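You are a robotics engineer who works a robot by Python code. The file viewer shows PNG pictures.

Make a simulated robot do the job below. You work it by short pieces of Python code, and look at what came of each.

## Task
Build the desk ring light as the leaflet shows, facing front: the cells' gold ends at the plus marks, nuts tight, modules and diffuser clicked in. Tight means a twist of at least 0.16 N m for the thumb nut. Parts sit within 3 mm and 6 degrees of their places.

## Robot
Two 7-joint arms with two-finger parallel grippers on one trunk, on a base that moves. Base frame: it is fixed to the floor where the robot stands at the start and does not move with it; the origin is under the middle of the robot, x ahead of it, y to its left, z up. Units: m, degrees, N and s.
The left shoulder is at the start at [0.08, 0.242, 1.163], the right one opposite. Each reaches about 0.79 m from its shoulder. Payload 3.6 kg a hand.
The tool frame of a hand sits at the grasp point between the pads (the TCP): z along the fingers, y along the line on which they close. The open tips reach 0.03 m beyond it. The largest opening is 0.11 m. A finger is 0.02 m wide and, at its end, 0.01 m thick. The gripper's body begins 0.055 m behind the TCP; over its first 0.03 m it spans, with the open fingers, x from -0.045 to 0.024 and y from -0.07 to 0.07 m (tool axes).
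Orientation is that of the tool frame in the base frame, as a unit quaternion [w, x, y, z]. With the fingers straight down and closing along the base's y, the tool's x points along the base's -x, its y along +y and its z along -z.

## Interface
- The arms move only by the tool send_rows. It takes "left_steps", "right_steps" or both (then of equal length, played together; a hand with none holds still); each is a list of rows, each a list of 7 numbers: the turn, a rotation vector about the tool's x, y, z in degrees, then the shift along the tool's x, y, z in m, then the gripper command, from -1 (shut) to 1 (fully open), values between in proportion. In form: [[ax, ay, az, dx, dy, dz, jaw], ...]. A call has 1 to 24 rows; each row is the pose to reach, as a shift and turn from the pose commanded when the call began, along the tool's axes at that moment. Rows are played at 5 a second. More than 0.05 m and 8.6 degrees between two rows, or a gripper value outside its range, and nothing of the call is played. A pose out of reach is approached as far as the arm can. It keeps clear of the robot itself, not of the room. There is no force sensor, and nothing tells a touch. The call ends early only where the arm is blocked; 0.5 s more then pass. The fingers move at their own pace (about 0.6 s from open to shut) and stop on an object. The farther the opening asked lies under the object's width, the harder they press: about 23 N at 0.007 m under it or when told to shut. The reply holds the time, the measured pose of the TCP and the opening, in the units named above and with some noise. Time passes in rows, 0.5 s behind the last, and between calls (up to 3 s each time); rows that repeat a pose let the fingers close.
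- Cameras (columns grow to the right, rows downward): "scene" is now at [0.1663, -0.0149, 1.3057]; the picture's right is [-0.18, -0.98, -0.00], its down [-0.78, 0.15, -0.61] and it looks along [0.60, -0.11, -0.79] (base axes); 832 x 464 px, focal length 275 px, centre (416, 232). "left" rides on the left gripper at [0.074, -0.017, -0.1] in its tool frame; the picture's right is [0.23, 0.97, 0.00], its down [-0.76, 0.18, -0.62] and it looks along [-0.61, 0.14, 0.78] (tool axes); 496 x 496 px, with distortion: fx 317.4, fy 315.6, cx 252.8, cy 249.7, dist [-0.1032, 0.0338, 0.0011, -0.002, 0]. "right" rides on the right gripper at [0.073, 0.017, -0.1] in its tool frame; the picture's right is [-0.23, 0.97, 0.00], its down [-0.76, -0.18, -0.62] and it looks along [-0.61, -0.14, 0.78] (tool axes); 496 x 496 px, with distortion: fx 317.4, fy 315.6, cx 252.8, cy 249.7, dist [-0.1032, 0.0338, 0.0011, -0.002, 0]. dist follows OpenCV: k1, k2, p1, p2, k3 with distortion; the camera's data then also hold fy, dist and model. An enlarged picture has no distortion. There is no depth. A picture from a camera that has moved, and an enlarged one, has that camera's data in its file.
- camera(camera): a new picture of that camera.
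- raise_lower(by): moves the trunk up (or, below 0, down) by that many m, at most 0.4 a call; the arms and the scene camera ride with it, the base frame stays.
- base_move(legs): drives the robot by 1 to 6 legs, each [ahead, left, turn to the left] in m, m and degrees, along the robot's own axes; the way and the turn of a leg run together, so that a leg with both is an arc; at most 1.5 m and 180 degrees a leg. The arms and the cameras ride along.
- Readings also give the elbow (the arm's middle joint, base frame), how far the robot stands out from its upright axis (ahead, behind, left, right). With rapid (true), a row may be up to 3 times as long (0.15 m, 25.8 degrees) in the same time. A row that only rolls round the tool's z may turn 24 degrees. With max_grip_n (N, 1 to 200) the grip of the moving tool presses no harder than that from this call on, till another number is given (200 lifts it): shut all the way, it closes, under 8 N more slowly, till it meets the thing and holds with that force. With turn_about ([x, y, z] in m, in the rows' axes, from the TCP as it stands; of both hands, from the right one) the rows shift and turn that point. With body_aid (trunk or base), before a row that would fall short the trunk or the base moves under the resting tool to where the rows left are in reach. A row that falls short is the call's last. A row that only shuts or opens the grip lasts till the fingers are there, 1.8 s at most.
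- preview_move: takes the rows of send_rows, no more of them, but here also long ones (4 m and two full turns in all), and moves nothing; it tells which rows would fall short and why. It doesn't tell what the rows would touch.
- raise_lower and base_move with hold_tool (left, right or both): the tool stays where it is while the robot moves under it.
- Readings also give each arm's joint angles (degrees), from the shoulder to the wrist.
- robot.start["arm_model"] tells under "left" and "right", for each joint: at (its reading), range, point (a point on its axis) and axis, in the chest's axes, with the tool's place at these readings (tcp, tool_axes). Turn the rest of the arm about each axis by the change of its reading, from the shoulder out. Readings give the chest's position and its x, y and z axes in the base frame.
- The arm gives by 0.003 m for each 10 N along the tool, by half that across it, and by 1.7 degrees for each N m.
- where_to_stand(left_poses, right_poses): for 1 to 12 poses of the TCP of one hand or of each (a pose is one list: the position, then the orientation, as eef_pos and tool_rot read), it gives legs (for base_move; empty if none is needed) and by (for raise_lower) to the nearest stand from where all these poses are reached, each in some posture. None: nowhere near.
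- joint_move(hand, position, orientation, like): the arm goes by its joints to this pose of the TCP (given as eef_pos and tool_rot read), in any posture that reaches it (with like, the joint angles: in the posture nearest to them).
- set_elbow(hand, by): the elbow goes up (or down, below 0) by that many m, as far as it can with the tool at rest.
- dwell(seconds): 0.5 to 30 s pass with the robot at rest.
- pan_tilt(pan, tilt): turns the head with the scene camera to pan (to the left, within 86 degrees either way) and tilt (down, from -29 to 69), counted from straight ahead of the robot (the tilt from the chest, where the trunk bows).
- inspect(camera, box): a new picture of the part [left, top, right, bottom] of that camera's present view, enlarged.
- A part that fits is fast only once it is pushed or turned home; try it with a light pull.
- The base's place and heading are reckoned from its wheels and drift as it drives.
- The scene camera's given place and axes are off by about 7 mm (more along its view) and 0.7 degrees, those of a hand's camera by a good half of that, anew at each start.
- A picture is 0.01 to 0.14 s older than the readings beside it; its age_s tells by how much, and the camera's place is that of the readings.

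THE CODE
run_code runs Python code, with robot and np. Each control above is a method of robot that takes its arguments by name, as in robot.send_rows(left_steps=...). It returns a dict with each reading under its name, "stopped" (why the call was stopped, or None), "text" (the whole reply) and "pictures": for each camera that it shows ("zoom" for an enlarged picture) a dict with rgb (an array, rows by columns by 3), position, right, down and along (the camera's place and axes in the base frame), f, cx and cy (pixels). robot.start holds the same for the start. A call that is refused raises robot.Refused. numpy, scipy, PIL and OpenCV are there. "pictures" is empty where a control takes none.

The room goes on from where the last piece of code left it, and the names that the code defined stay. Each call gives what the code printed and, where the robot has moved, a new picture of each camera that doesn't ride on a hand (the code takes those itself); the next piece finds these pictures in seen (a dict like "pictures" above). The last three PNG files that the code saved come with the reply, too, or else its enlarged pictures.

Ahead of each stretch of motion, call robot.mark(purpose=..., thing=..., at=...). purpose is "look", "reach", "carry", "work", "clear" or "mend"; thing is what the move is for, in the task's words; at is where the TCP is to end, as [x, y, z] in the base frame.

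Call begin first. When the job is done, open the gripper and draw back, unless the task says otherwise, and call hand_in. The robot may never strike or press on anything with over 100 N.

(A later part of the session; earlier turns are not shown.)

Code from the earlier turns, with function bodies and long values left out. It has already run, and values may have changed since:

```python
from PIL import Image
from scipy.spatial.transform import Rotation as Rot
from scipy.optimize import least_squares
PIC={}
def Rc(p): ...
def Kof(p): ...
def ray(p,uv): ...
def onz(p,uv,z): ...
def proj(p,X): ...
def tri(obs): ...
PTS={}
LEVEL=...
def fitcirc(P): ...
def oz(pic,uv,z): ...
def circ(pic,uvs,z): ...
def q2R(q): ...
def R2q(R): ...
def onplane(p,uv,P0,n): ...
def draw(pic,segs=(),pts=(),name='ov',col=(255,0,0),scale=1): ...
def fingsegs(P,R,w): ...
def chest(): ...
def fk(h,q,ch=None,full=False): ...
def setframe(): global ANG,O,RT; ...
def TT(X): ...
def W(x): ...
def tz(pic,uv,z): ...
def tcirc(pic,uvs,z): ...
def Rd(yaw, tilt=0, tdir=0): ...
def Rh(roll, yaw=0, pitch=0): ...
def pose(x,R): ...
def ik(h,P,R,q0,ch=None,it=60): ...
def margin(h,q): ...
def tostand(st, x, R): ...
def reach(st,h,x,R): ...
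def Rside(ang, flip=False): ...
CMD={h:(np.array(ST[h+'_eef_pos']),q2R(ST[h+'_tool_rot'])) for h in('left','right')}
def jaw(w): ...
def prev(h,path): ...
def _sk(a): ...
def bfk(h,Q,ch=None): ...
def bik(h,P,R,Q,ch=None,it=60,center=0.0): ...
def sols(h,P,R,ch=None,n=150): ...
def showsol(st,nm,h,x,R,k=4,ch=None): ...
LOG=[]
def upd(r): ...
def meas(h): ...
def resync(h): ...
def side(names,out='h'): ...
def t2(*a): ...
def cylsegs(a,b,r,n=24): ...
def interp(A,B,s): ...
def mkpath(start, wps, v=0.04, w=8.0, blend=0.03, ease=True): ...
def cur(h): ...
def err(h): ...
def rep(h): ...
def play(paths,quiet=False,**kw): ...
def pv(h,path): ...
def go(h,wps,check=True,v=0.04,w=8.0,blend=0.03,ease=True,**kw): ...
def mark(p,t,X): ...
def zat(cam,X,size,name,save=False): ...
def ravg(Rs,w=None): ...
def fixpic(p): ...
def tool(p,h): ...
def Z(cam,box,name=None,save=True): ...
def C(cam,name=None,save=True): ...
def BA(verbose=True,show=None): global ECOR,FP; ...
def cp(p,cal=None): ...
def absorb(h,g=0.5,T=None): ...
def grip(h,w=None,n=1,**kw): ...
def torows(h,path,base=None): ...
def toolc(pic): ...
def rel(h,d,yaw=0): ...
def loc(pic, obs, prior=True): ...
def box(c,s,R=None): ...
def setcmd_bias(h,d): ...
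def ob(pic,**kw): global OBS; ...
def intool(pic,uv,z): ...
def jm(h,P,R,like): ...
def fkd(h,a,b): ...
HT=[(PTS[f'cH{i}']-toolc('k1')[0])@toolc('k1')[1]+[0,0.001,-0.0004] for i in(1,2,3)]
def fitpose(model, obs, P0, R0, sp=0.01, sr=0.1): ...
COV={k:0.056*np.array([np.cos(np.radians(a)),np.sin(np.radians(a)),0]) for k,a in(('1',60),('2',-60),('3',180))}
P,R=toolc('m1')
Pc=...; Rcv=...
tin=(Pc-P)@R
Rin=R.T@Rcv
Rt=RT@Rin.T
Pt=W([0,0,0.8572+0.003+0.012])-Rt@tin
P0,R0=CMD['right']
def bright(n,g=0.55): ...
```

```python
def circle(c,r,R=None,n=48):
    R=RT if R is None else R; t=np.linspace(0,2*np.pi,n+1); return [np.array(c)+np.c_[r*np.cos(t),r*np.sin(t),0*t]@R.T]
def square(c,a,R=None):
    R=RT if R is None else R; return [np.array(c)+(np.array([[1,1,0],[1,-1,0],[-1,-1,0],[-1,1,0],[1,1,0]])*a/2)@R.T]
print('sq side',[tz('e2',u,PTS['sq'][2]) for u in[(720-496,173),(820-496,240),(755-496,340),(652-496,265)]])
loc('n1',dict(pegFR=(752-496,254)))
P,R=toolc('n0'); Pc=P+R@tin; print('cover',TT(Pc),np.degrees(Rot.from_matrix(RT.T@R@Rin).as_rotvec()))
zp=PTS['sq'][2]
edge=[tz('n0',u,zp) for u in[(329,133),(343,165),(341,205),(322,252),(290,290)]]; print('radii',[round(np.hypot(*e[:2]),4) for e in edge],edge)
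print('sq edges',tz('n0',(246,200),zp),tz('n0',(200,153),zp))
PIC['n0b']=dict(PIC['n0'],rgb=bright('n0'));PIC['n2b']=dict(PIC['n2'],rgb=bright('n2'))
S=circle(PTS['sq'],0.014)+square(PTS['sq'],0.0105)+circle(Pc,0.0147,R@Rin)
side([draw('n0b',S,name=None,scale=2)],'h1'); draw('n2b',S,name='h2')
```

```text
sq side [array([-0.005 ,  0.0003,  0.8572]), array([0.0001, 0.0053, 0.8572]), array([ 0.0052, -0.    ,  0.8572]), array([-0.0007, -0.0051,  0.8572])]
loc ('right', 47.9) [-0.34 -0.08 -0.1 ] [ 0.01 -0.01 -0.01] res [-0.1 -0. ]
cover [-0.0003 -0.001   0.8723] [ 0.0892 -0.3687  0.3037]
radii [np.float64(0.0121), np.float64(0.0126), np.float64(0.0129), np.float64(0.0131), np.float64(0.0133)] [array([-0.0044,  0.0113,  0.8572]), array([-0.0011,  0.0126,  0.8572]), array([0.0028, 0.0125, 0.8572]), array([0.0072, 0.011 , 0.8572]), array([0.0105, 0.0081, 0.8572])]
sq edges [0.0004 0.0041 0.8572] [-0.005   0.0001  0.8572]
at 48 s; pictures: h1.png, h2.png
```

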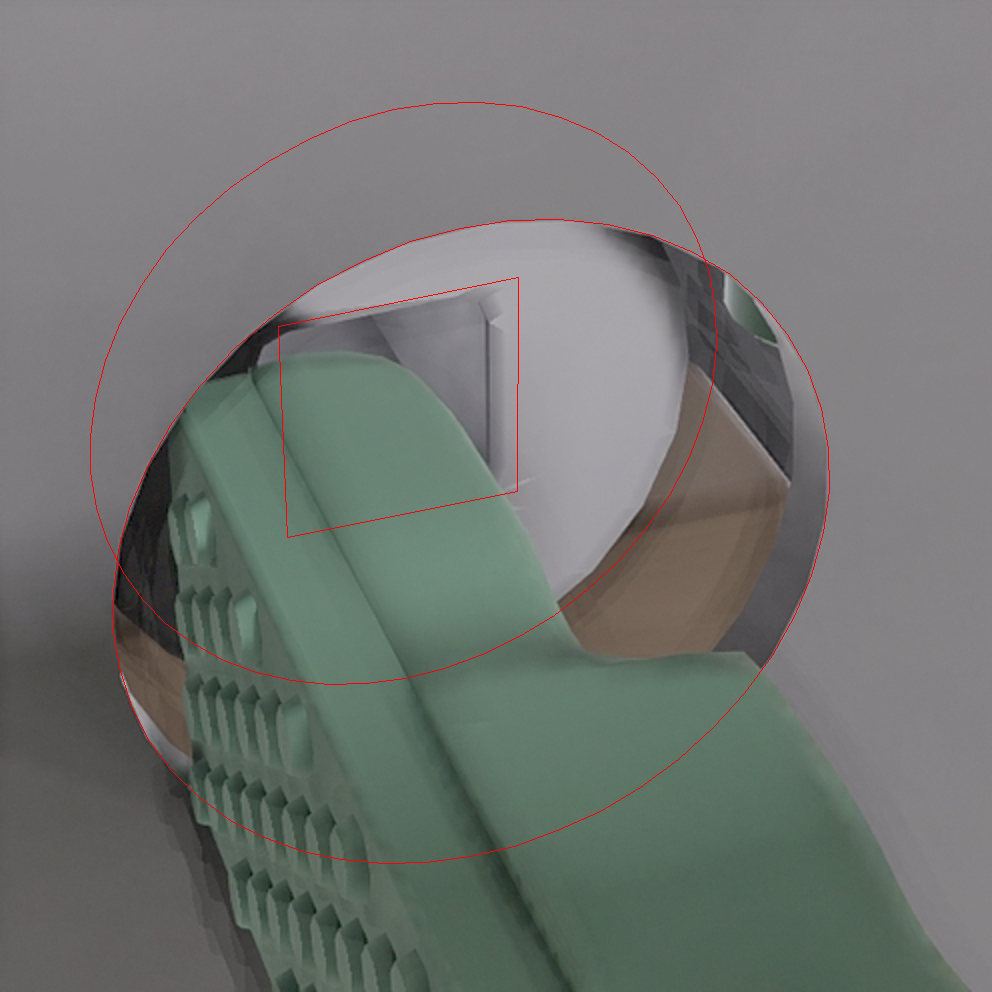

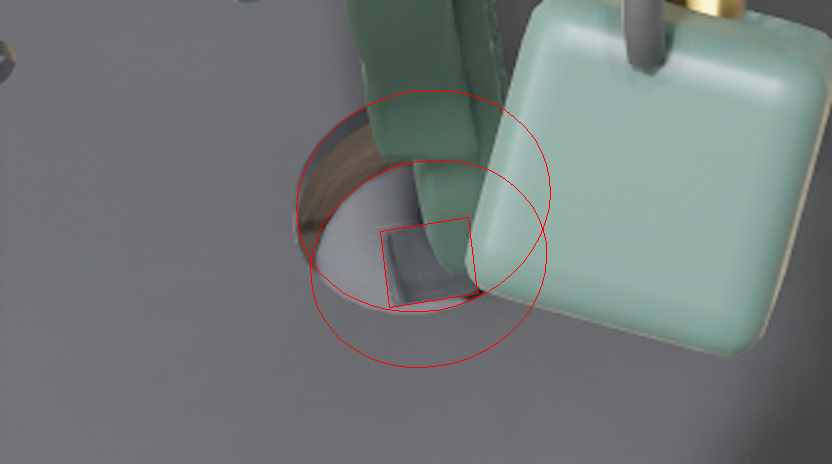

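```python
print([tz('m4',u,PTS[k][2])-TT(PTS[k]) for k,u in(('plusL',(382.5,411)),('plusR',(497.5,390)))])
print([tz('S10',u,PTS[k][2])-TT(PTS[k]) for k,u in(('plusL',(383,375.5)),('plusR',(489,356.5)),('studF',(431,356.5)),('studL',(264.5,153.5)),('studR',(541.5,111)))])
A=rel('right',[0.0004,0.0,-0.0115])
go('right',[(*A,-1)],v=0.006)
Z('right',[315,130,405,220],'n0',False); zat('right',PTS['pegFR'],84,'n1'); zat('scene',W([0,0,0.86]),30,'n2'); zat('right',W([-0.056,-0.001,0.855]),84,'n3')
side([bright('n0'),bright('n3'),'n1'],'h1'); side([bright('n2')],'h2')
```

```text
[array([-0.    , -0.0011,  0.    ]), array([ 0.0003, -0.001 ,  0.    ])]
[array([-0.0002,  0.0001,  0.    ]), array([-0.    ,  0.0001,  0.    ]), array([-0.0004, -0.0001,  0.    ]), array([0.0001, 0.0003, 0.    ]), array([-0.0005, -0.    ,  0.    ])]
right t 48.6 tcp [-0.0002 -0.0438  0.8896] err mm [-1.  -0.6  1.4] deg [ 0.08 -0.3   0.39] open 0.0622 q [  85   21  -89  107  110 -108  120] chest [0.1949, -0.1898, 1.1676]
at 49 s; pictures: scene, h1.png, h2.png
```

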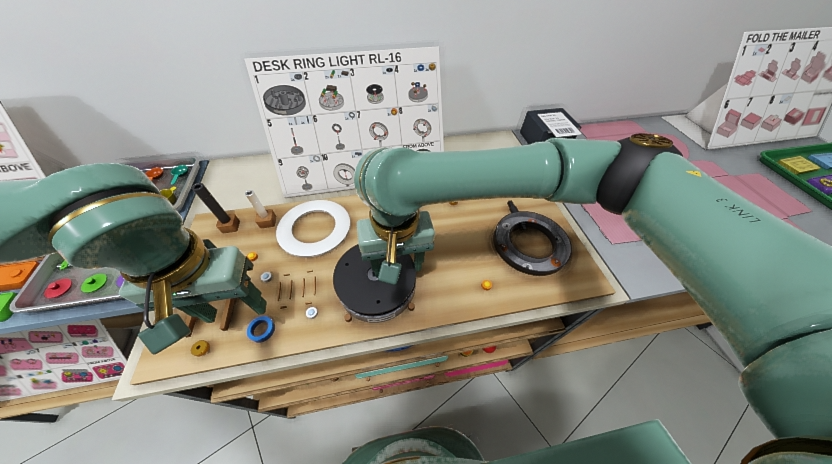

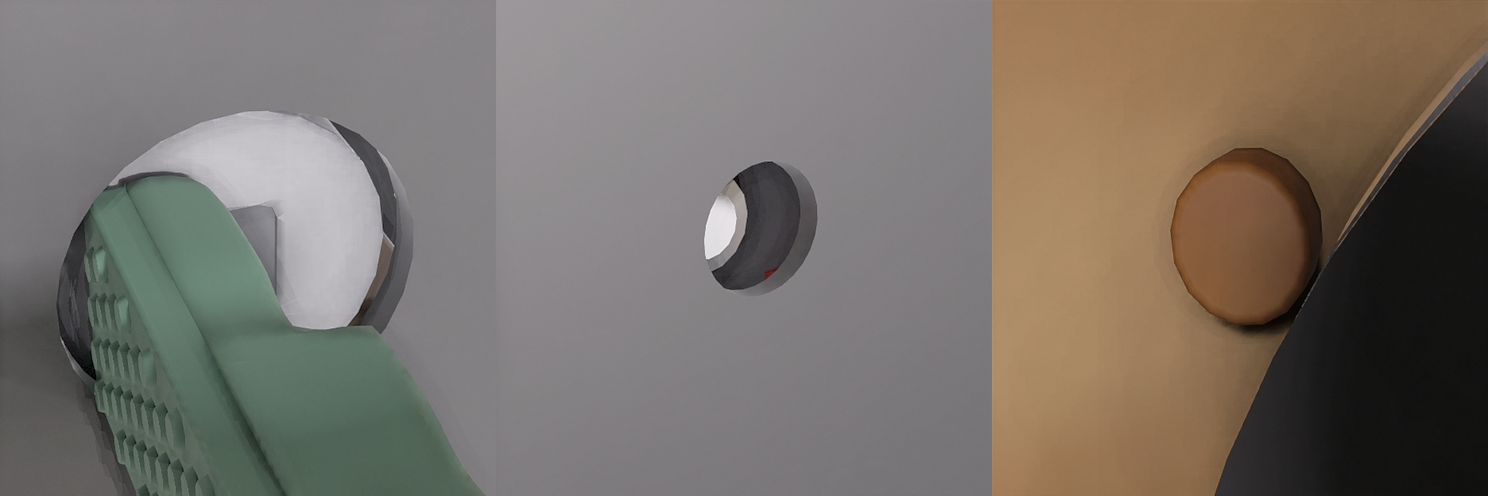

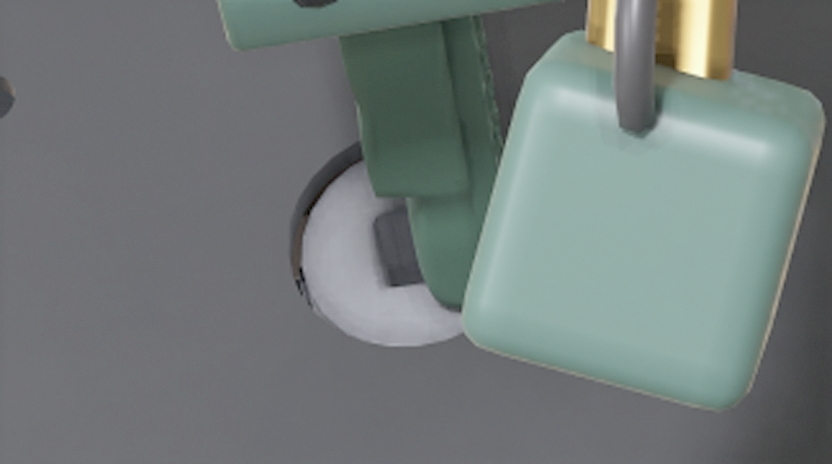

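```python
loc('n1',dict(pegFR=(1244-992,243)))
P,R=toolc('n0'); Pc=P+R@tin; print('cover',TT(Pc),np.degrees(Rot.from_matrix(RT.T@R@Rin).as_rotvec()),'h3',TT(Pc+R@Rin@COV['3']))
edge=np.array([tz('n0',u,zp) for u in[(355,152),(378,195),(382,235),(372,280),(352,322)]])
f=least_squares(lambda c:np.linalg.norm(edge[:,:2]-c,axis=1)-0.0139,[0,0]); print('post',f.x,f.fun*1000)
print('sq edges',tz('n0',(277,240),zp),tz('n0',(252,207),zp))
sF=np.array([-0.0562,-0.0012,PTS['studF'][2]])
PIC['n0b']=dict(PIC['n0'],rgb=bright('n0'));PIC['n3b']=dict(PIC['n3'],rgb=bright('n3'));PIC['n2b']=dict(PIC['n2'],rgb=bright('n2'))
pc=W([0,-0.001,zp])
S=circle(pc,0.014)+square(pc,0.0103)+circle(Pc,0.0147,R@Rin)+circle(W(sF),0.0021)+circle(Pc+R@Rin@COV['3'],0.0036,R@Rin)
side([draw('n0b',S,name=None),draw('n3b',S,name=None)],'h1'); draw('n2b',S,name='h2')
```

```text
loc ('right', 48.6) [0.12 0.56 0.37] [-0.03  0.01 -0.  ] res [0.  0.2]
cover [-0.0005 -0.0008  0.862 ] [ 0.0792 -0.4324  0.4019] h3 [-0.0565 -0.0012  0.8616]
post [ 0.0007 -0.0009] [ 0.0809 -0.0039 -0.0702 -0.1132  0.1412]
sq edges [-0.0009  0.0042  0.8572] [-0.0045  0.0021  0.8572]
at 49 s; pictures: h1.png, h2.png
```

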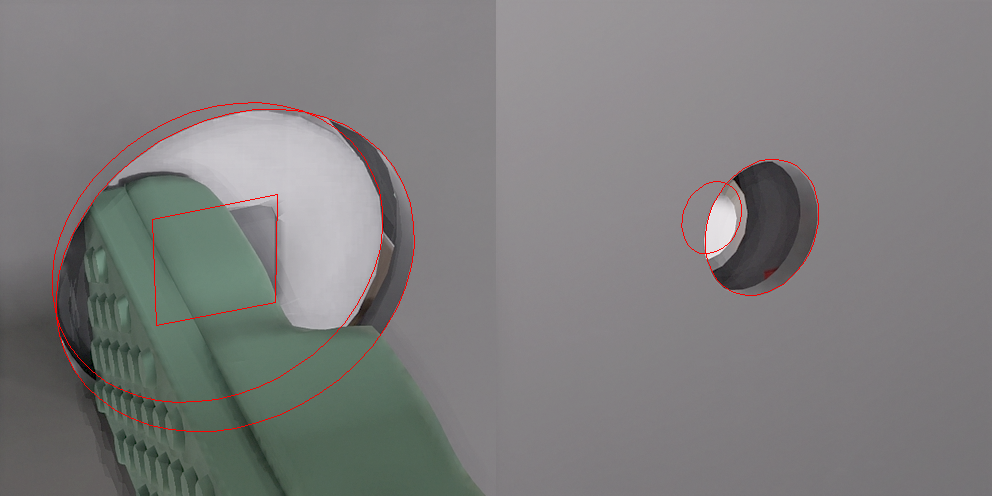

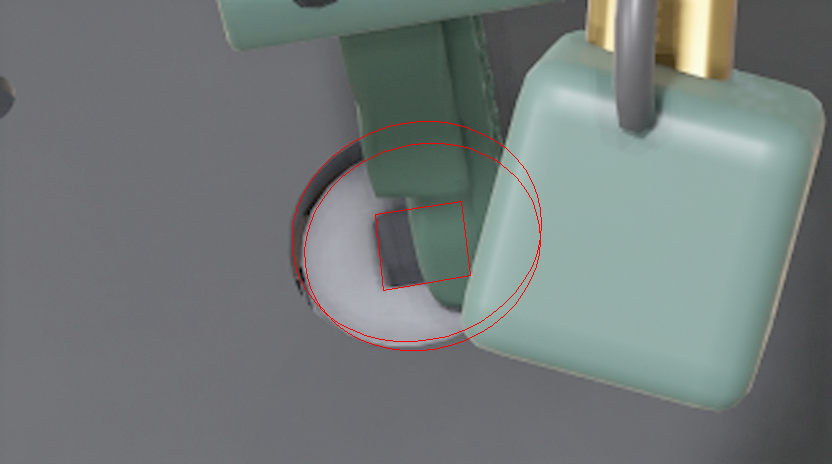

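```python
A=rel('right',[0.0006,-0.0003,-0.0004]);B=rel('right',[0.0006,-0.0003,-0.0016])
play({'right':[(*A,-1),(*B,-1)]})
Z('right',[315,130,405,220],'n0',False); zat('right',PTS['pegFR'],84,'n1'); zat('scene',W([0,0,0.86]),30,'n2'); Z('right',[310,0,394,84],'n3',False)
side([bright('n0'),bright('n3'),'n1'],'h1'); side([bright('n2')],'h2'); print(fkd('right',LOG[-2],LOG[-1]),fkd('right',LOG[-3],LOG[-2]))
```

```text
right t 49.4 tcp [-0.     -0.0451  0.8882] err mm [-1.4 -1.6  1.6] deg [ 0.2  -0.29  0.28] open 0.0622 q [  85   22  -89  107  110 -108  119] chest [0.1949, -0.1897, 1.1676]
[ 1.4387 -1.1037 -0.3607] [ -0.3827   0.6844 -11.6358]
at 49 s; pictures: scene, h1.png, h2.png
```

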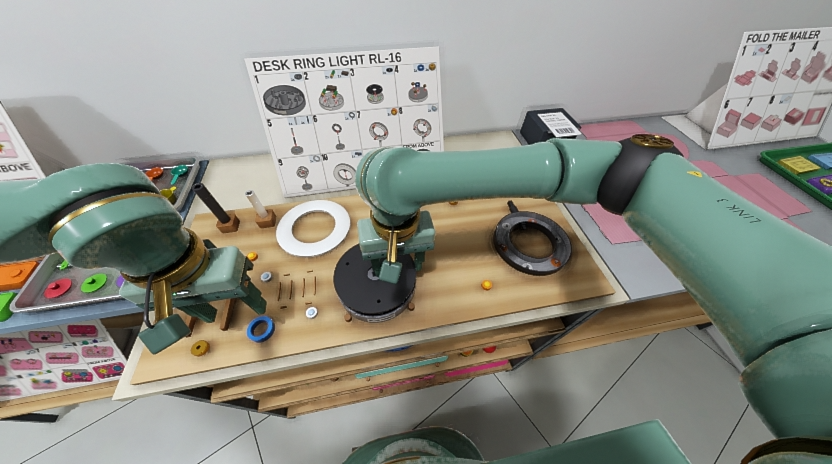

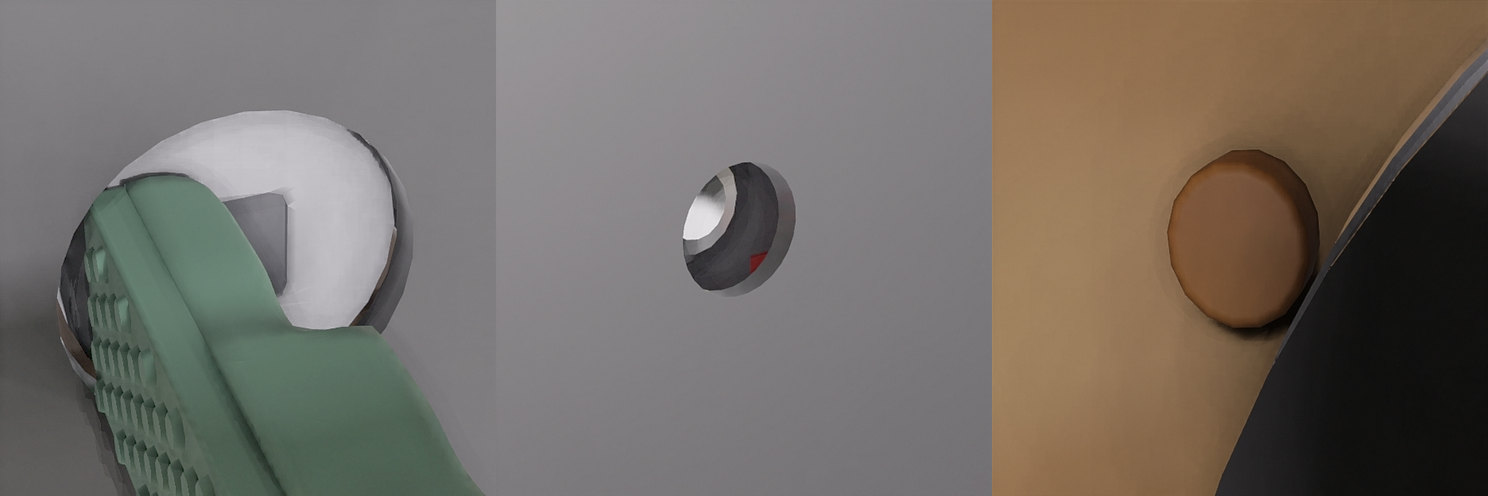

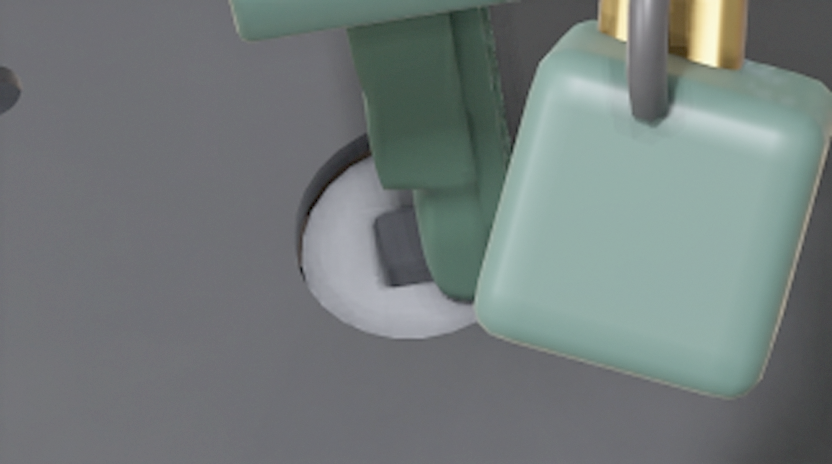

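```python
def edgefit(pic,uvs,z,r,c0=(0,0)):
    e=np.array([tz(pic,u,z) for u in uvs]); f=least_squares(lambda c:np.linalg.norm(e[:,:2]-c,axis=1)-r,c0); return f.x,(f.fun*1000).round(2)
print('stud top r',tcirc('e1',[(208,262),(264,253),(240,231),(232,284)],PTS['studL'][2]),'outer',tcirc('e1',[(193,255),(273,245),(225,291),(250,213)],PTS['studL'][2]-0.0009))
loc('n1',dict(pegFR=(1240.5-992,245)))
P,R=toolc('n0'); Pc=P+R@tin; print('cover',TT(Pc),np.degrees(Rot.from_matrix(RT.T@R@Rin).as_rotvec()),'h3',TT(Pc+R@Rin@COV['3']))
for dz in(0,0.001):
    print(dz,'post',edgefit('n0',[(350,131),(380,165),(393,205),(391,250),(377,285),(352,324)],zp+dz,0.0139))
    print('  sq',tz('n0',(287,240),zp+dz),tz('n0',(255,195),zp+dz))
    print('  stud',edgefit('n3',[(718-496,176),(725-496,200),(720-496,222),(703-496,237),(688-496,241)],PTS['studF'][2]+dz,0.002,(-0.056,-0.001)))
Image.fromarray(bright('n3')[130:330,150:350]).resize((800,800),Image.BICUBIC).save('h1.png')
C('left','l3')
```

```text
stud top r (array([0.0279, 0.0485]), np.float64(0.002), array([-0., -0.,  0.,  0.])) outer (array([0.0279, 0.0485]), np.float64(0.0029), array([-0.1, -0.1,  0.1,  0.1]))
loc ('right', 49.4) [0.29 0.6  0.43] [-0.03  0.01  0.  ] res [0.1 0.2]
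cover [ 0.0007 -0.0016  0.8611] [ 0.2024 -0.4163  0.3096] h3 [-0.0553 -0.0019  0.8607]
0 post (array([ 0.0008, -0.0012]), array([-0.08,  0.01,  0.05,  0.09, -0.06, -0.05]))
  sq [-0.      0.0039  0.8572] [-0.0047  0.0013  0.8572]
  stud (array([-0.0557, -0.0016]), array([ 0.05, -0.05,  0.04, -0.04,  0.05]))
0.001 post (array([ 0.0003, -0.0016]), array([-0.09,  0.01,  0.06,  0.1 , -0.06, -0.07]))
  sq [-0.0006  0.0037  0.8582] [-0.0053  0.001   0.8582]
  stud (array([-0.0559, -0.0019]), array([ 0.04, -0.05,  0.05, -0.04,  0.04]))
at 49 s; pictures: h1.png, l3.png
```

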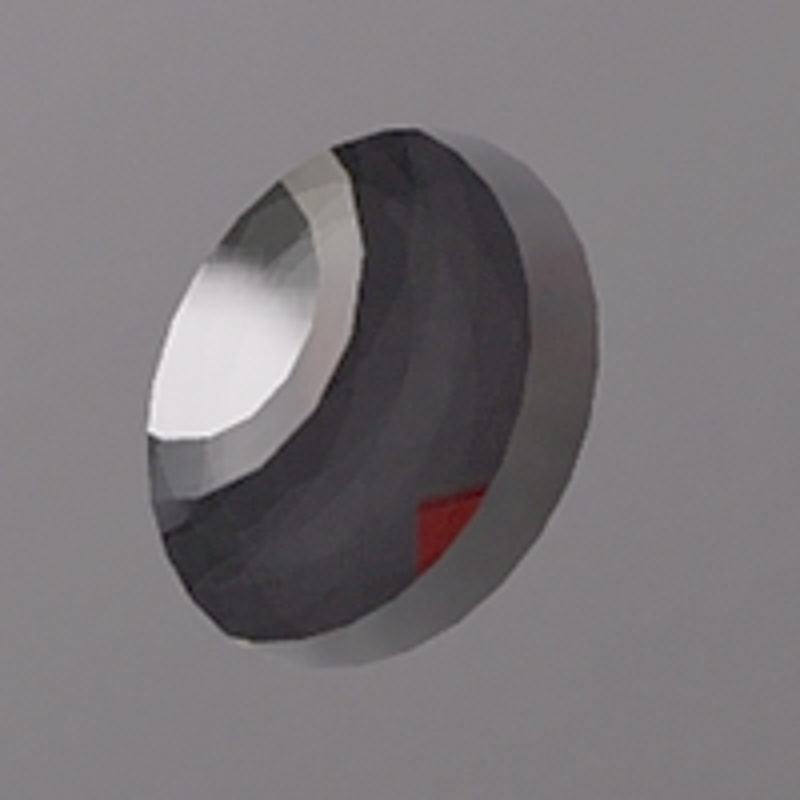

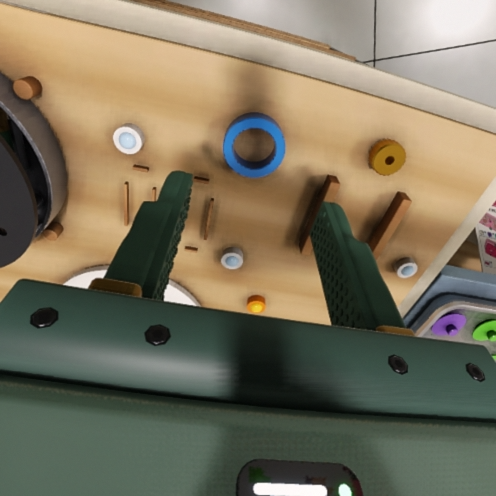

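```python
mark('clear','cover',rel('right',[0,0,0.03])[0])
A=rel('right',[-0.0002,0,0.0004])
play({'right':[(*A,jaw(0.070))]})
C('right','r2',False); zat('scene',W([0,0,0.84]),90,'c5'); side(['r2','c5'])
```

```text
right t 50.2 tcp [ 0.0002 -0.0439  0.8881] err mm [-1.  -0.4  1.1] deg [-0.04 -0.2   0.28] open 0.0699 q [  85   21  -90  106  110 -108  119] chest [0.1947, -0.1898, 1.1676]
at 50 s; pictures: scene, h.png
```

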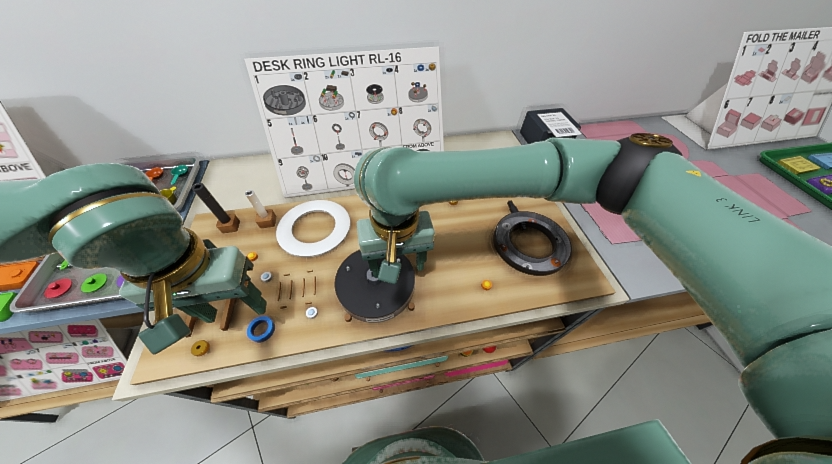

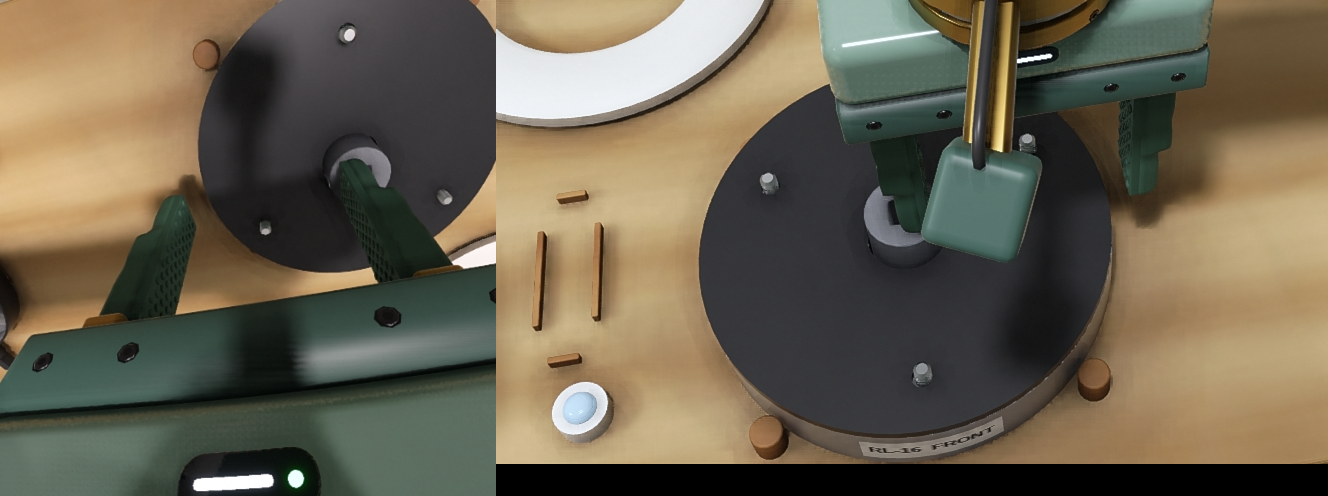

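```python
for k in 'FLR': zat('right',PTS['stud'+k],84,'s'+k)
zat('right',PTS['pegFR'],84,'n1')
side(['sF','sL','sR','n1'],'h1')
zat('left',PTS['blue'],90,'bl');zat('left',PTS['n1'],84,'nz');zat('left',PTS['w1'],84,'w1z');zat('left',PTS['w3'],84,'w3z')
side(['bl','nz','w1z','w3z'],'h2')
```

```text
at 50 s; pictures: h1.png, h2.png
```

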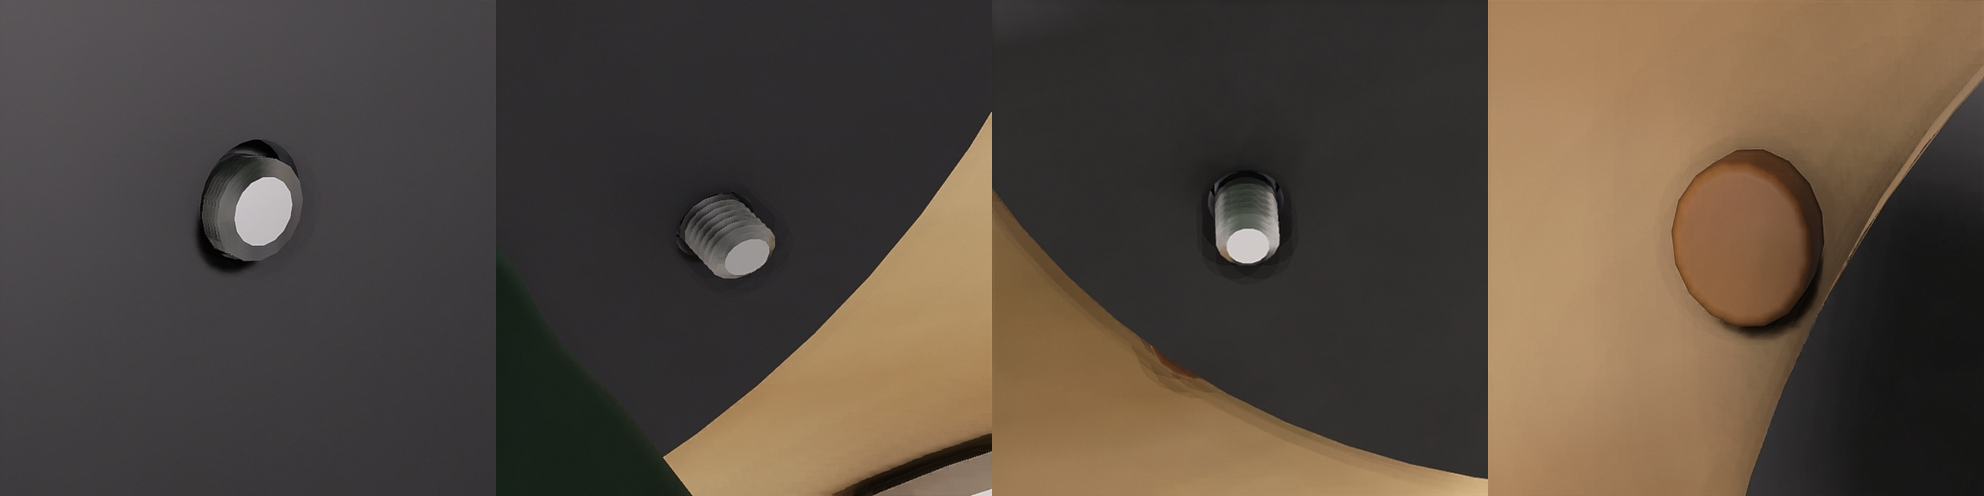

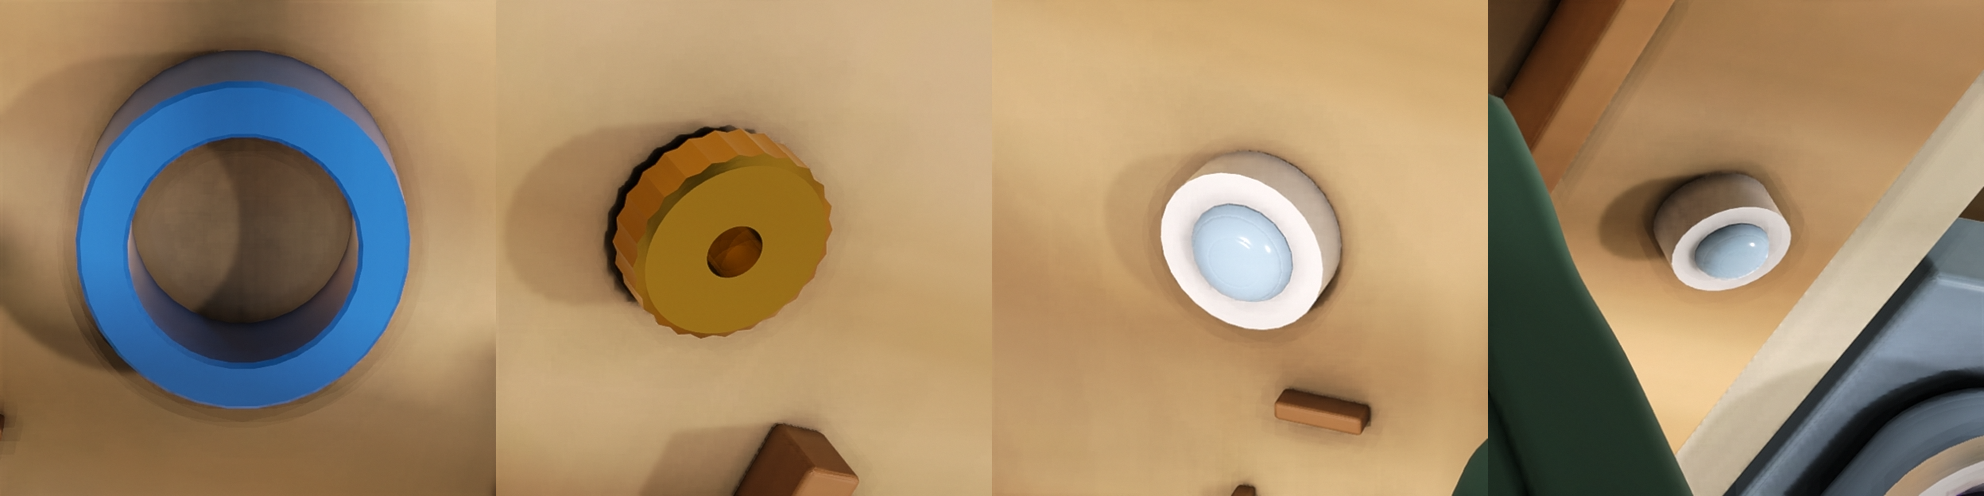

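```python
ob('bl',blue=(243.5,250));ob('nz',n1=(735-496,252));ob('w1z',w1=(1242-992,251));ob('w3z',w3=(1731-1488,249))
ob('n1',pegFR=(1745-1488,244));ob('sF',sF2=(263,211));ob('sL',sL2=(747-496,257));ob('sR',sR2=(1247.5-992,245.5))
ob('c5',sF2=(922-496,370.5),sL2=(767.5-496,179),sR2=(1026.5-496,140.5),pegFL=(767-496,431),pegFR=(1095-496,372),w1=(581-496,408.5))
LEVEL.append(['sF2','sL2','sR2','studF'])
BA(show=['blue','n1','n2','n3','sF2','sL2','sR2','w1','pegFR'])
zb=PTS['blue'][2]
print(tcirc('bl',[(77,245),(410,240),(243,408),(245,83)],zb),tcirc('bl',[(132,240),(358,245),(245,138),(243,362)],zb))
for z in(0.8125,0.8135): print(z,tz('bl',(243,50),z),tz('bl',(245,324),z))
print('nut',tcirc('nz',[(635-496,280),(830-496,205),(765-496,158),(700-496,338)],PTS['n1'][2]-0.001),tcirc('nz',[(707-496,258),(763-496,245),(742-496,226),(728-496,278)],PTS['n1'][2]))
print('mod',tcirc('w1z',[(1161-992,232),(1323-992,270),(1222-992,173),(1262-992,329)],PTS['w1'][2]))
P,R=toolc('bl'); print(TT(P),TT(CMD['left'][0]))
```

```text
scene [ 6.1 -3.   3.1] [-0.07  0.73 -0.38] sd [0.8 1.2 1.1] [0.11 0.09 0.08]
left [-2.  -2.1 -1. ] [-0.46  0.23  0.17] sd [0.3 0.6 0.9] [0.1  0.09 0.07]
right [-4.6  1.9  2.4] [-0.35  0.06 -0.24] sd [0.3 0.6 0.9] [0.1  0.09 0.07]
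FP [0.0098 0.0007 0.0298] SO {0: array([ 0.0005, -0.0005, -0.0019]), 1: array([0., 0., 0.])} rms 0.59 frms 0.59 bad []
pose corr rms 0.24 0.023
[ 0.5468 -0.284   0.    ] -14.872461812230242
pegFR [-0.0583 -0.0581  0.8227] [0.4 0.3 1.1]
w1 [-0.0364  0.1222  0.8204] [0.4 0.3 1.1]
n2 [ 0.1394 -0.0495  0.8251] [0.6 0.4 1.2]
n1 [-0.0652  0.3006  0.8251] [0.6 0.6 1.2]
blue [-0.0512  0.2069  0.8254] [0.5 0.4 1.2]
n3 [ 0.1893 -0.2072  0.8251] [0.7 0.6 1.2]
sF2 [-0.0561  0.001   0.8477] [0.4 0.4 1.1]
sL2 [0.0285 0.0492 0.8477] [0.6 0.4 1.1]
sR2 [ 0.0278 -0.0481  0.8478] [0.5 0.4 1.1]
(array([-0.0505,  0.2071]), np.float64(0.0208), array([ 0.1,  0.1, -0. , -0.1])) (array([-0.0506,  0.2072]), np.float64(0.0143), array([-0.1, -0.1,  0.1,  0.1]))
0.8125 [-0.0709  0.2023  0.8125] [-0.0364  0.2108  0.8125]
0.8135 [-0.0711  0.2022  0.8135] [-0.0368  0.2107  0.8135]
nut (array([-0.0649,  0.3008]), np.float64(0.012), array([ 0.1,  0.1, -0.1, -0.1])) (array([-0.0651,  0.3006]), np.float64(0.0034), array([-0., -0.,  0.,  0.]))
mod (array([-0.0363,  0.1223]), np.float64(0.0095), array([ 0.,  0., -0., -0.]))
[-0.052   0.2058  0.9309] [-0.0511  0.207   0.93  ]
at 50 s; pictures: none, as the robot has not moved
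```

```python
n3=W([0.1893,-0.2072,0.8251])
def ikq(h,P,R,q0,center=5):
    Q,ok,pt=bik(h,P,R,np.array([q0],float),it=120,center=center); return Q[0],bool(ok[0])
for y in(240,255,270):
    print(y,ikq('right',n3+[0,0,0.09],Rd(y),[87,25,-91,61,111,-94,-150]),ikq('right',W([0.028,-0.048,0.87]),Rd(y),[82,13,-89,100,108,-109,-150]))
```

```text
240 (array([  76.4101,   22.0723,  -55.579 ,   63.9916,  104.132 , -126.7206,
       -163.1126]), True) (array([  81.6256,   20.497 ,  -87.2327,   99.163 ,  107.5687, -108.2765,
       -127.1561]), True)
255 (array([  65.4155,    9.4309,  -24.3374,   64.1223,   89.9967, -150.6219,
       -172.    ]), False) (array([  78.5295,   20.259 ,  -83.4551,   99.1637,  107.2497, -112.5026,
       -141.0009]), True)
270 (array([  62.4167,    9.048 ,  -22.4898,   63.2537,   98.4505, -160.0803,
       -172.    ]), False) (array([  72.434 ,   19.2152,  -75.9844,   99.1652,  106.8865, -121.1498,
       -153.6189]), True)
at 50 s; pictures: none, as the robot has not moved
```

```python
C('scene','sc2',False)
print([tz('sc2',u,0.80) for u in[(284,198),(443,178)]])
print('top right',t2('sc0',(581,30),'sc2',(440,47)),'bot right',t2('sc0',(552,153),'sc2',(443,178)),'bot left',t2('sc0',(415,148),'sc2',(284,198)))
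```

```text
[array([0.2933, 0.2074, 0.8   ]), array([ 0.2956, -0.2114,  0.8   ])]
top right (array([ 0.4628, -0.2218,  1.0604]), [1.5, 1.5]) bot right (array([ 0.2987, -0.2139,  0.7953]), [1.7, 1.7]) bot left (array([0.2912, 0.2053, 0.7957]), [5.1, 5.1])
at 50 s; pictures: none, as the robot has not moved
```

```python
P0,R0=CMD['right']
mark('clear','cover',P0+[0,0,0.06])
go('right',[(P0+[0,0,0.03],R0,jaw(0.06),0.03),(W([0.04,-0.08,0.96]),Rd(20),jaw(0.042))],quiet=True)
mark('reach','thumb nut',n3+[0,0,0.022])
q,ok=ikq('right',n3+[0,0,0.10],Rd(215),[82,25,-75,63,111,-110,-150]); print(q,ok)
jm('right',n3+[0,0,0.10],Rd(215),q)
absorb('left',0.5,toolc('bl'))
tg=W([-0.0506,0.2071,0.8467]); mark('reach','blue collar',tg)
path=mkpath(cur('left'),[(tg+[0,0,0.03],Rd(0),jaw(0.056),0.03),(tg,Rd(0),jaw(0.054),0.018)]); P,R,j=path[-1]
play({'left':path+[(P,R,j),(P,R,-1.0)]})
Z('left',[160,110,360,310],'g1',False); zat('right',n3,100,'g2'); C('right','r2',False); side(['g1','g2','r2'])
```

```text
[  84.7395   25.6516  -70.7089   64.6378  111.8309 -117.3647 -139.924 ] True
None []
right t 56.1 tcp [ 0.1888 -0.2069  0.9245] err mm [-0.5  0.3 -0.6] deg [-0.05  0.1  -0.2 ] open 0.0422 q [  84   26  -70   65  112 -119 -139] chest [0.1952, -0.19, 1.1652]
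left t 58.3 tcp [-0.0512  0.2058  0.8464] err mm [-0.6 -1.3 -0.3] deg [-0.04  0.34  0.05] open 0.041 q [ 102   49 -120  127 -128   79 -121] chest [0.1951, -0.19, 1.1652]
at 58 s; pictures: scene, h.png
```

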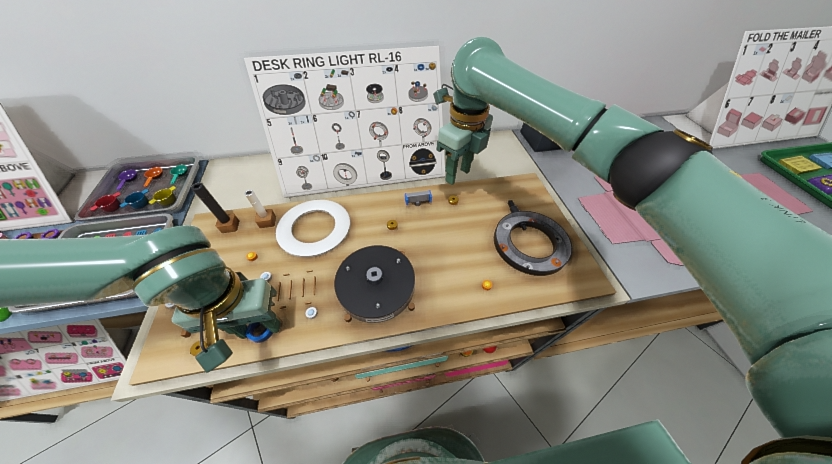

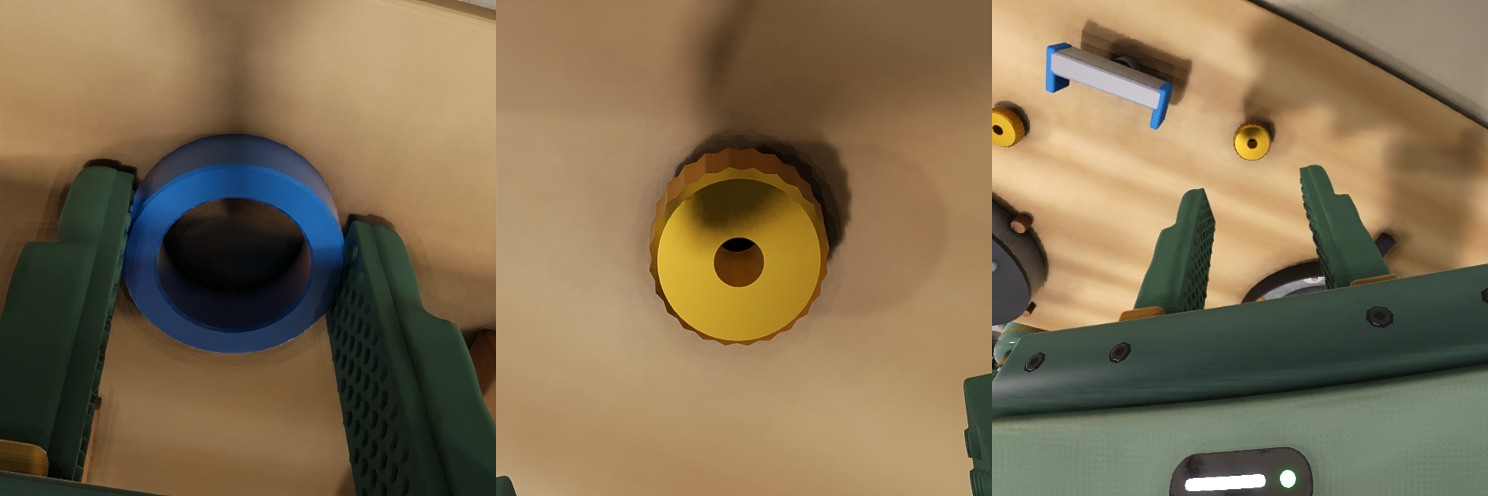

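```python
ob('g2',n3=(738.5-496,262))
Z('right',[40,10,200,170],'clampR',False); Z('right',[0,85,84,169],'n2R',False); zat('scene',W([0.2,-0.12,0.835]),40,'clampS')
c=intool('g1',(234,262),0.0212); print('collar top centre in tool',c, fitcirc([intool('g1',u,0.0212) for u in[(160,262),(305,262),(232,197),(235,327)]]))
tg=W([0.0001,0.0007,0.8947]); P0,R0=CMD['left']
mark('carry','blue collar',W([0,0,0.8755]))
go('left',[(P0+[0,0,0.06],R0,-1,0.028),(tg+[0,0,0.025],Rd(0),-1),(tg,Rd(0),-1,0.012)],blend=0.03)
Z('left',[160,110,360,310],'g1',False); zat('left',PTS['sF2'],84,'sF'); side(['g1','sF'],'h1'); side(['clampR','n2R','clampS'],'h2')
```

```text
collar top centre in tool [ 0.0008 -0.0003  0.0212] (array([-0.0001, -0.0003]), np.float64(0.014), array([-0.4, -0.4,  0.4,  0.4]))
left t 60.8 tcp [ 0.0015 -0.0004  0.8957] err mm [ 1.4 -1.1  1. ] deg [-0.04  0.34  0.05] open 0.041 q [ 103   11 -107  101 -115   87 -116] chest [0.1951, -0.1902, 1.1652]
at 61 s; pictures: scene, h1.png, h2.png
```

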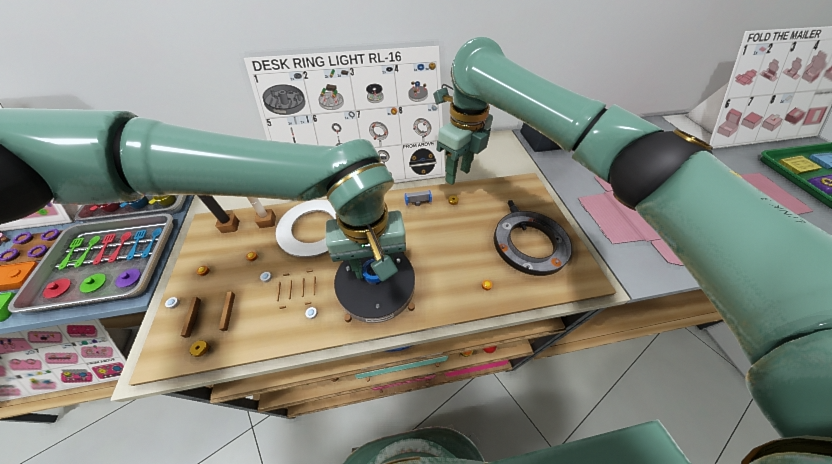

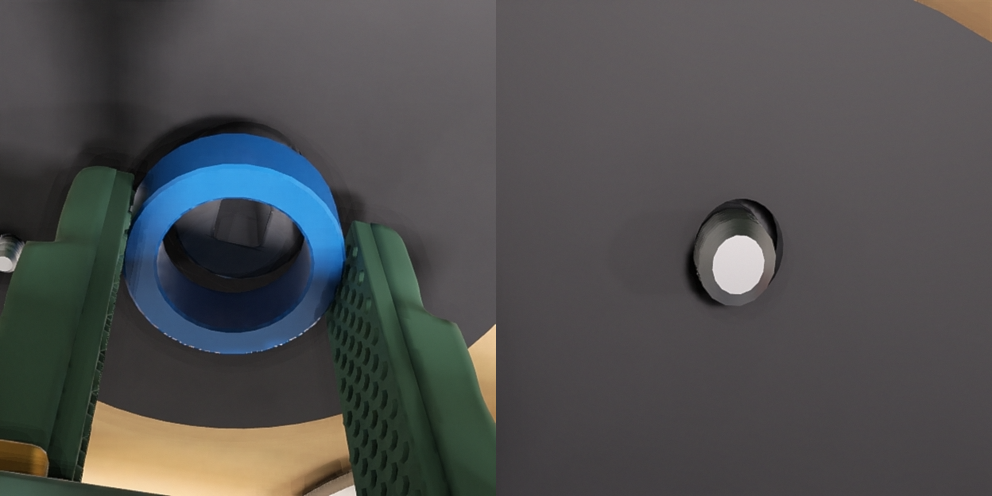

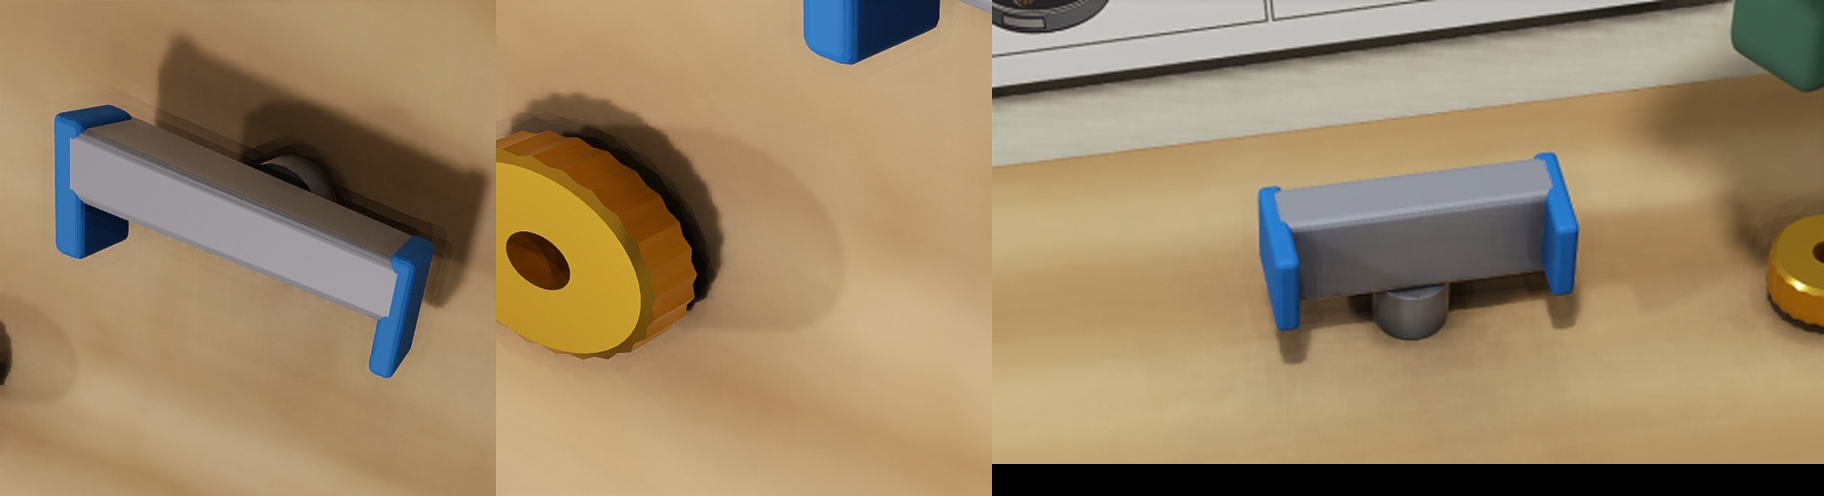

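```python
ob('n2R',n2=(538-496,260))
zat('left',PTS['sR2'],84,'sR'); Z('left',[205,150,305,250],'g3',False); side(['sR',bright('g3')],'h1')
loc('sF',{'sF':dict(sF2=(738.5-496,264.5)),'g1':dict(sR2=(2,259))}) if False else loc(None,{'sF':dict(sF2=(738.5-496,264.5))})
P,R=toolc('g1'); print(TT(P),TT(CMD['left'][0]),np.degrees(Rot.from_matrix(R@Rd(0).T).as_rotvec())@RT, proj(cp('sR'),PTS['sR2']))
```

```text
loc ('left', 60.8) [-0.12 -0.63 -0.35] [ 0.03 -0.   -0.01] res [-0.  -0.2]
[ 0.0007 -0.0009  0.8952] [0.0001 0.0007 0.8947] [-0.1127  0.3243 -0.0045] [[255.8851 261.4473]]
at 61 s; pictures: h1.png
```

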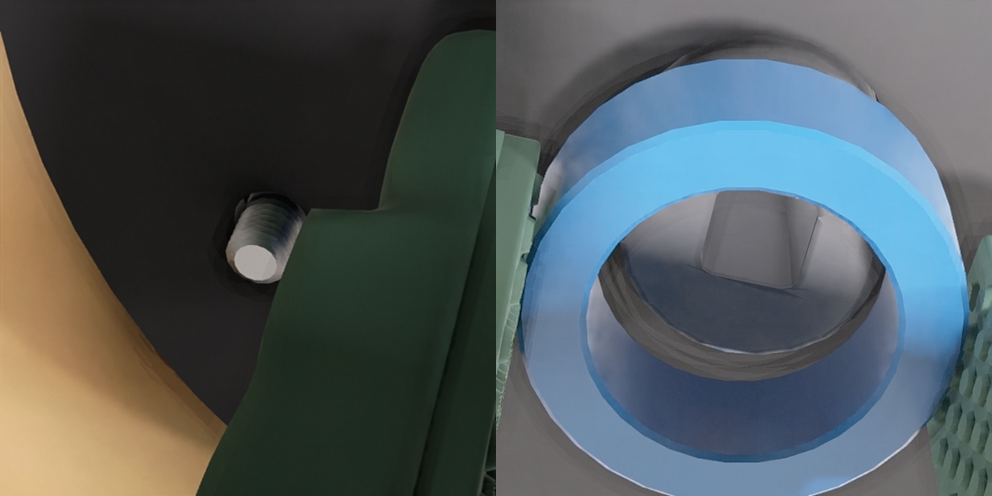

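```python
loc(None,{'sF':dict(sF2=(738.5-496,264.5)),'sR':dict(sR2=(255,263))})
P,R=toolc('g3'); print(TT(P))
print('post',edgefit('g3',[(620-496,255),(660-496,320),(745-496,353),(830-496,330),(878-496,275)],zp,0.0139))
for z in(0.0205,0.0212,0.022):
    print(z,'top inner',fitcirc([intool('g3',u,z) for u in[(586-496,320),(900-496,325),(745-496,190),(742-496,454),(635-496,222),(860-496,412)]]),'outer',fitcirc([intool('g3',u,z) for u in[(521-496,320),(968-496,325),(745-496,120),(600-496,168),(900-496,188),(590-496,468)]])[:2])
for z in(0.033,0.034,0.035):
    f=fitcirc([intool('g3',u,z) for u in[(600-496,278),(650-496,348),(745-496,380),(835-496,353),(884-496,285)]]); print(z,'bottom',f,TT(P+R@[*f[0],z]))
```

```text
loc ('left', 60.8) [-0.1  -0.75 -0.15] [ 0.03 -0.    0.  ] res [-0.1 -0.1  0.  -0.2]
[ 0.0007 -0.0009  0.895 ]
post (array([0.    , 0.0001]), array([-0.22, -0.06,  0.18, -0.02, -0.25]))
0.0205 top inner (array([ 0.0001, -0.0001]), np.float64(0.0145), array([-0.1, -0. , -0.2, -0.1,  0.2,  0.2])) outer (array([-0.0006, -0.0001]), np.float64(0.0209))
0.0212 top inner (array([-0.0003, -0.    ]), np.float64(0.0146), array([-0.1, -0. , -0.2, -0.1,  0.2,  0.2])) outer (array([-0.0011, -0.    ]), np.float64(0.0211))
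0.022 top inner (array([-0.0008,  0.0001]), np.float64(0.0147), array([-0.1, -0. , -0.2, -0.1,  0.2,  0.2])) outer (array([-0.0016,  0.0001]), np.float64(0.0212))
0.033 bottom (array([0.0003, 0.0001]), np.float64(0.0143), array([ 0.1, -0.2,  0. ,  0.1, -0.1])) [ 0.0002 -0.0008  0.862 ]
0.034 bottom (array([-0.0003,  0.0003]), np.float64(0.0144), array([ 0.1, -0.2,  0. ,  0.1, -0.1])) [ 0.0007 -0.0007  0.861 ]
0.035 bottom (array([-0.0008,  0.0004]), np.float64(0.0146), array([ 0.1, -0.2,  0. ,  0.1, -0.1])) [ 0.0013 -0.0005  0.86  ]
at 61 s; pictures: none, as the robot has not moved
```

```python
A=rel('left',[-0.0006,0.0014,-0.002]);B=rel('left',[-0.0006,0.0014,-0.007]);Cc=rel('left',[-0.0006,0.0014,-0.0195])
path=[(*A,-1),(*A,-1)]+mkpath((*A,-1),[(*B,-1,0.0025),(*Cc,-1,0.005)],ease=False,blend=0)
play({'left':path}); print(fkd('left',LOG[-2],LOG[-1]))
Z('left',[160,110,360,310],'g1',False); zat('scene',W([0,0,0.85]),50,'c5'); side(['g1','c5'])
```

```text
left t 62.5 tcp [-0.0001  0.0011  0.8767] err mm [ 0.4 -1.   1.5] deg [-0.04  0.34  0.05] open 0.041 q [ 101   11 -109  100 -116   85 -115] chest [0.1948, -0.1901, 1.1653]
[ -0.8914   1.9332 -18.9024]
at 63 s; pictures: scene, h.png
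```

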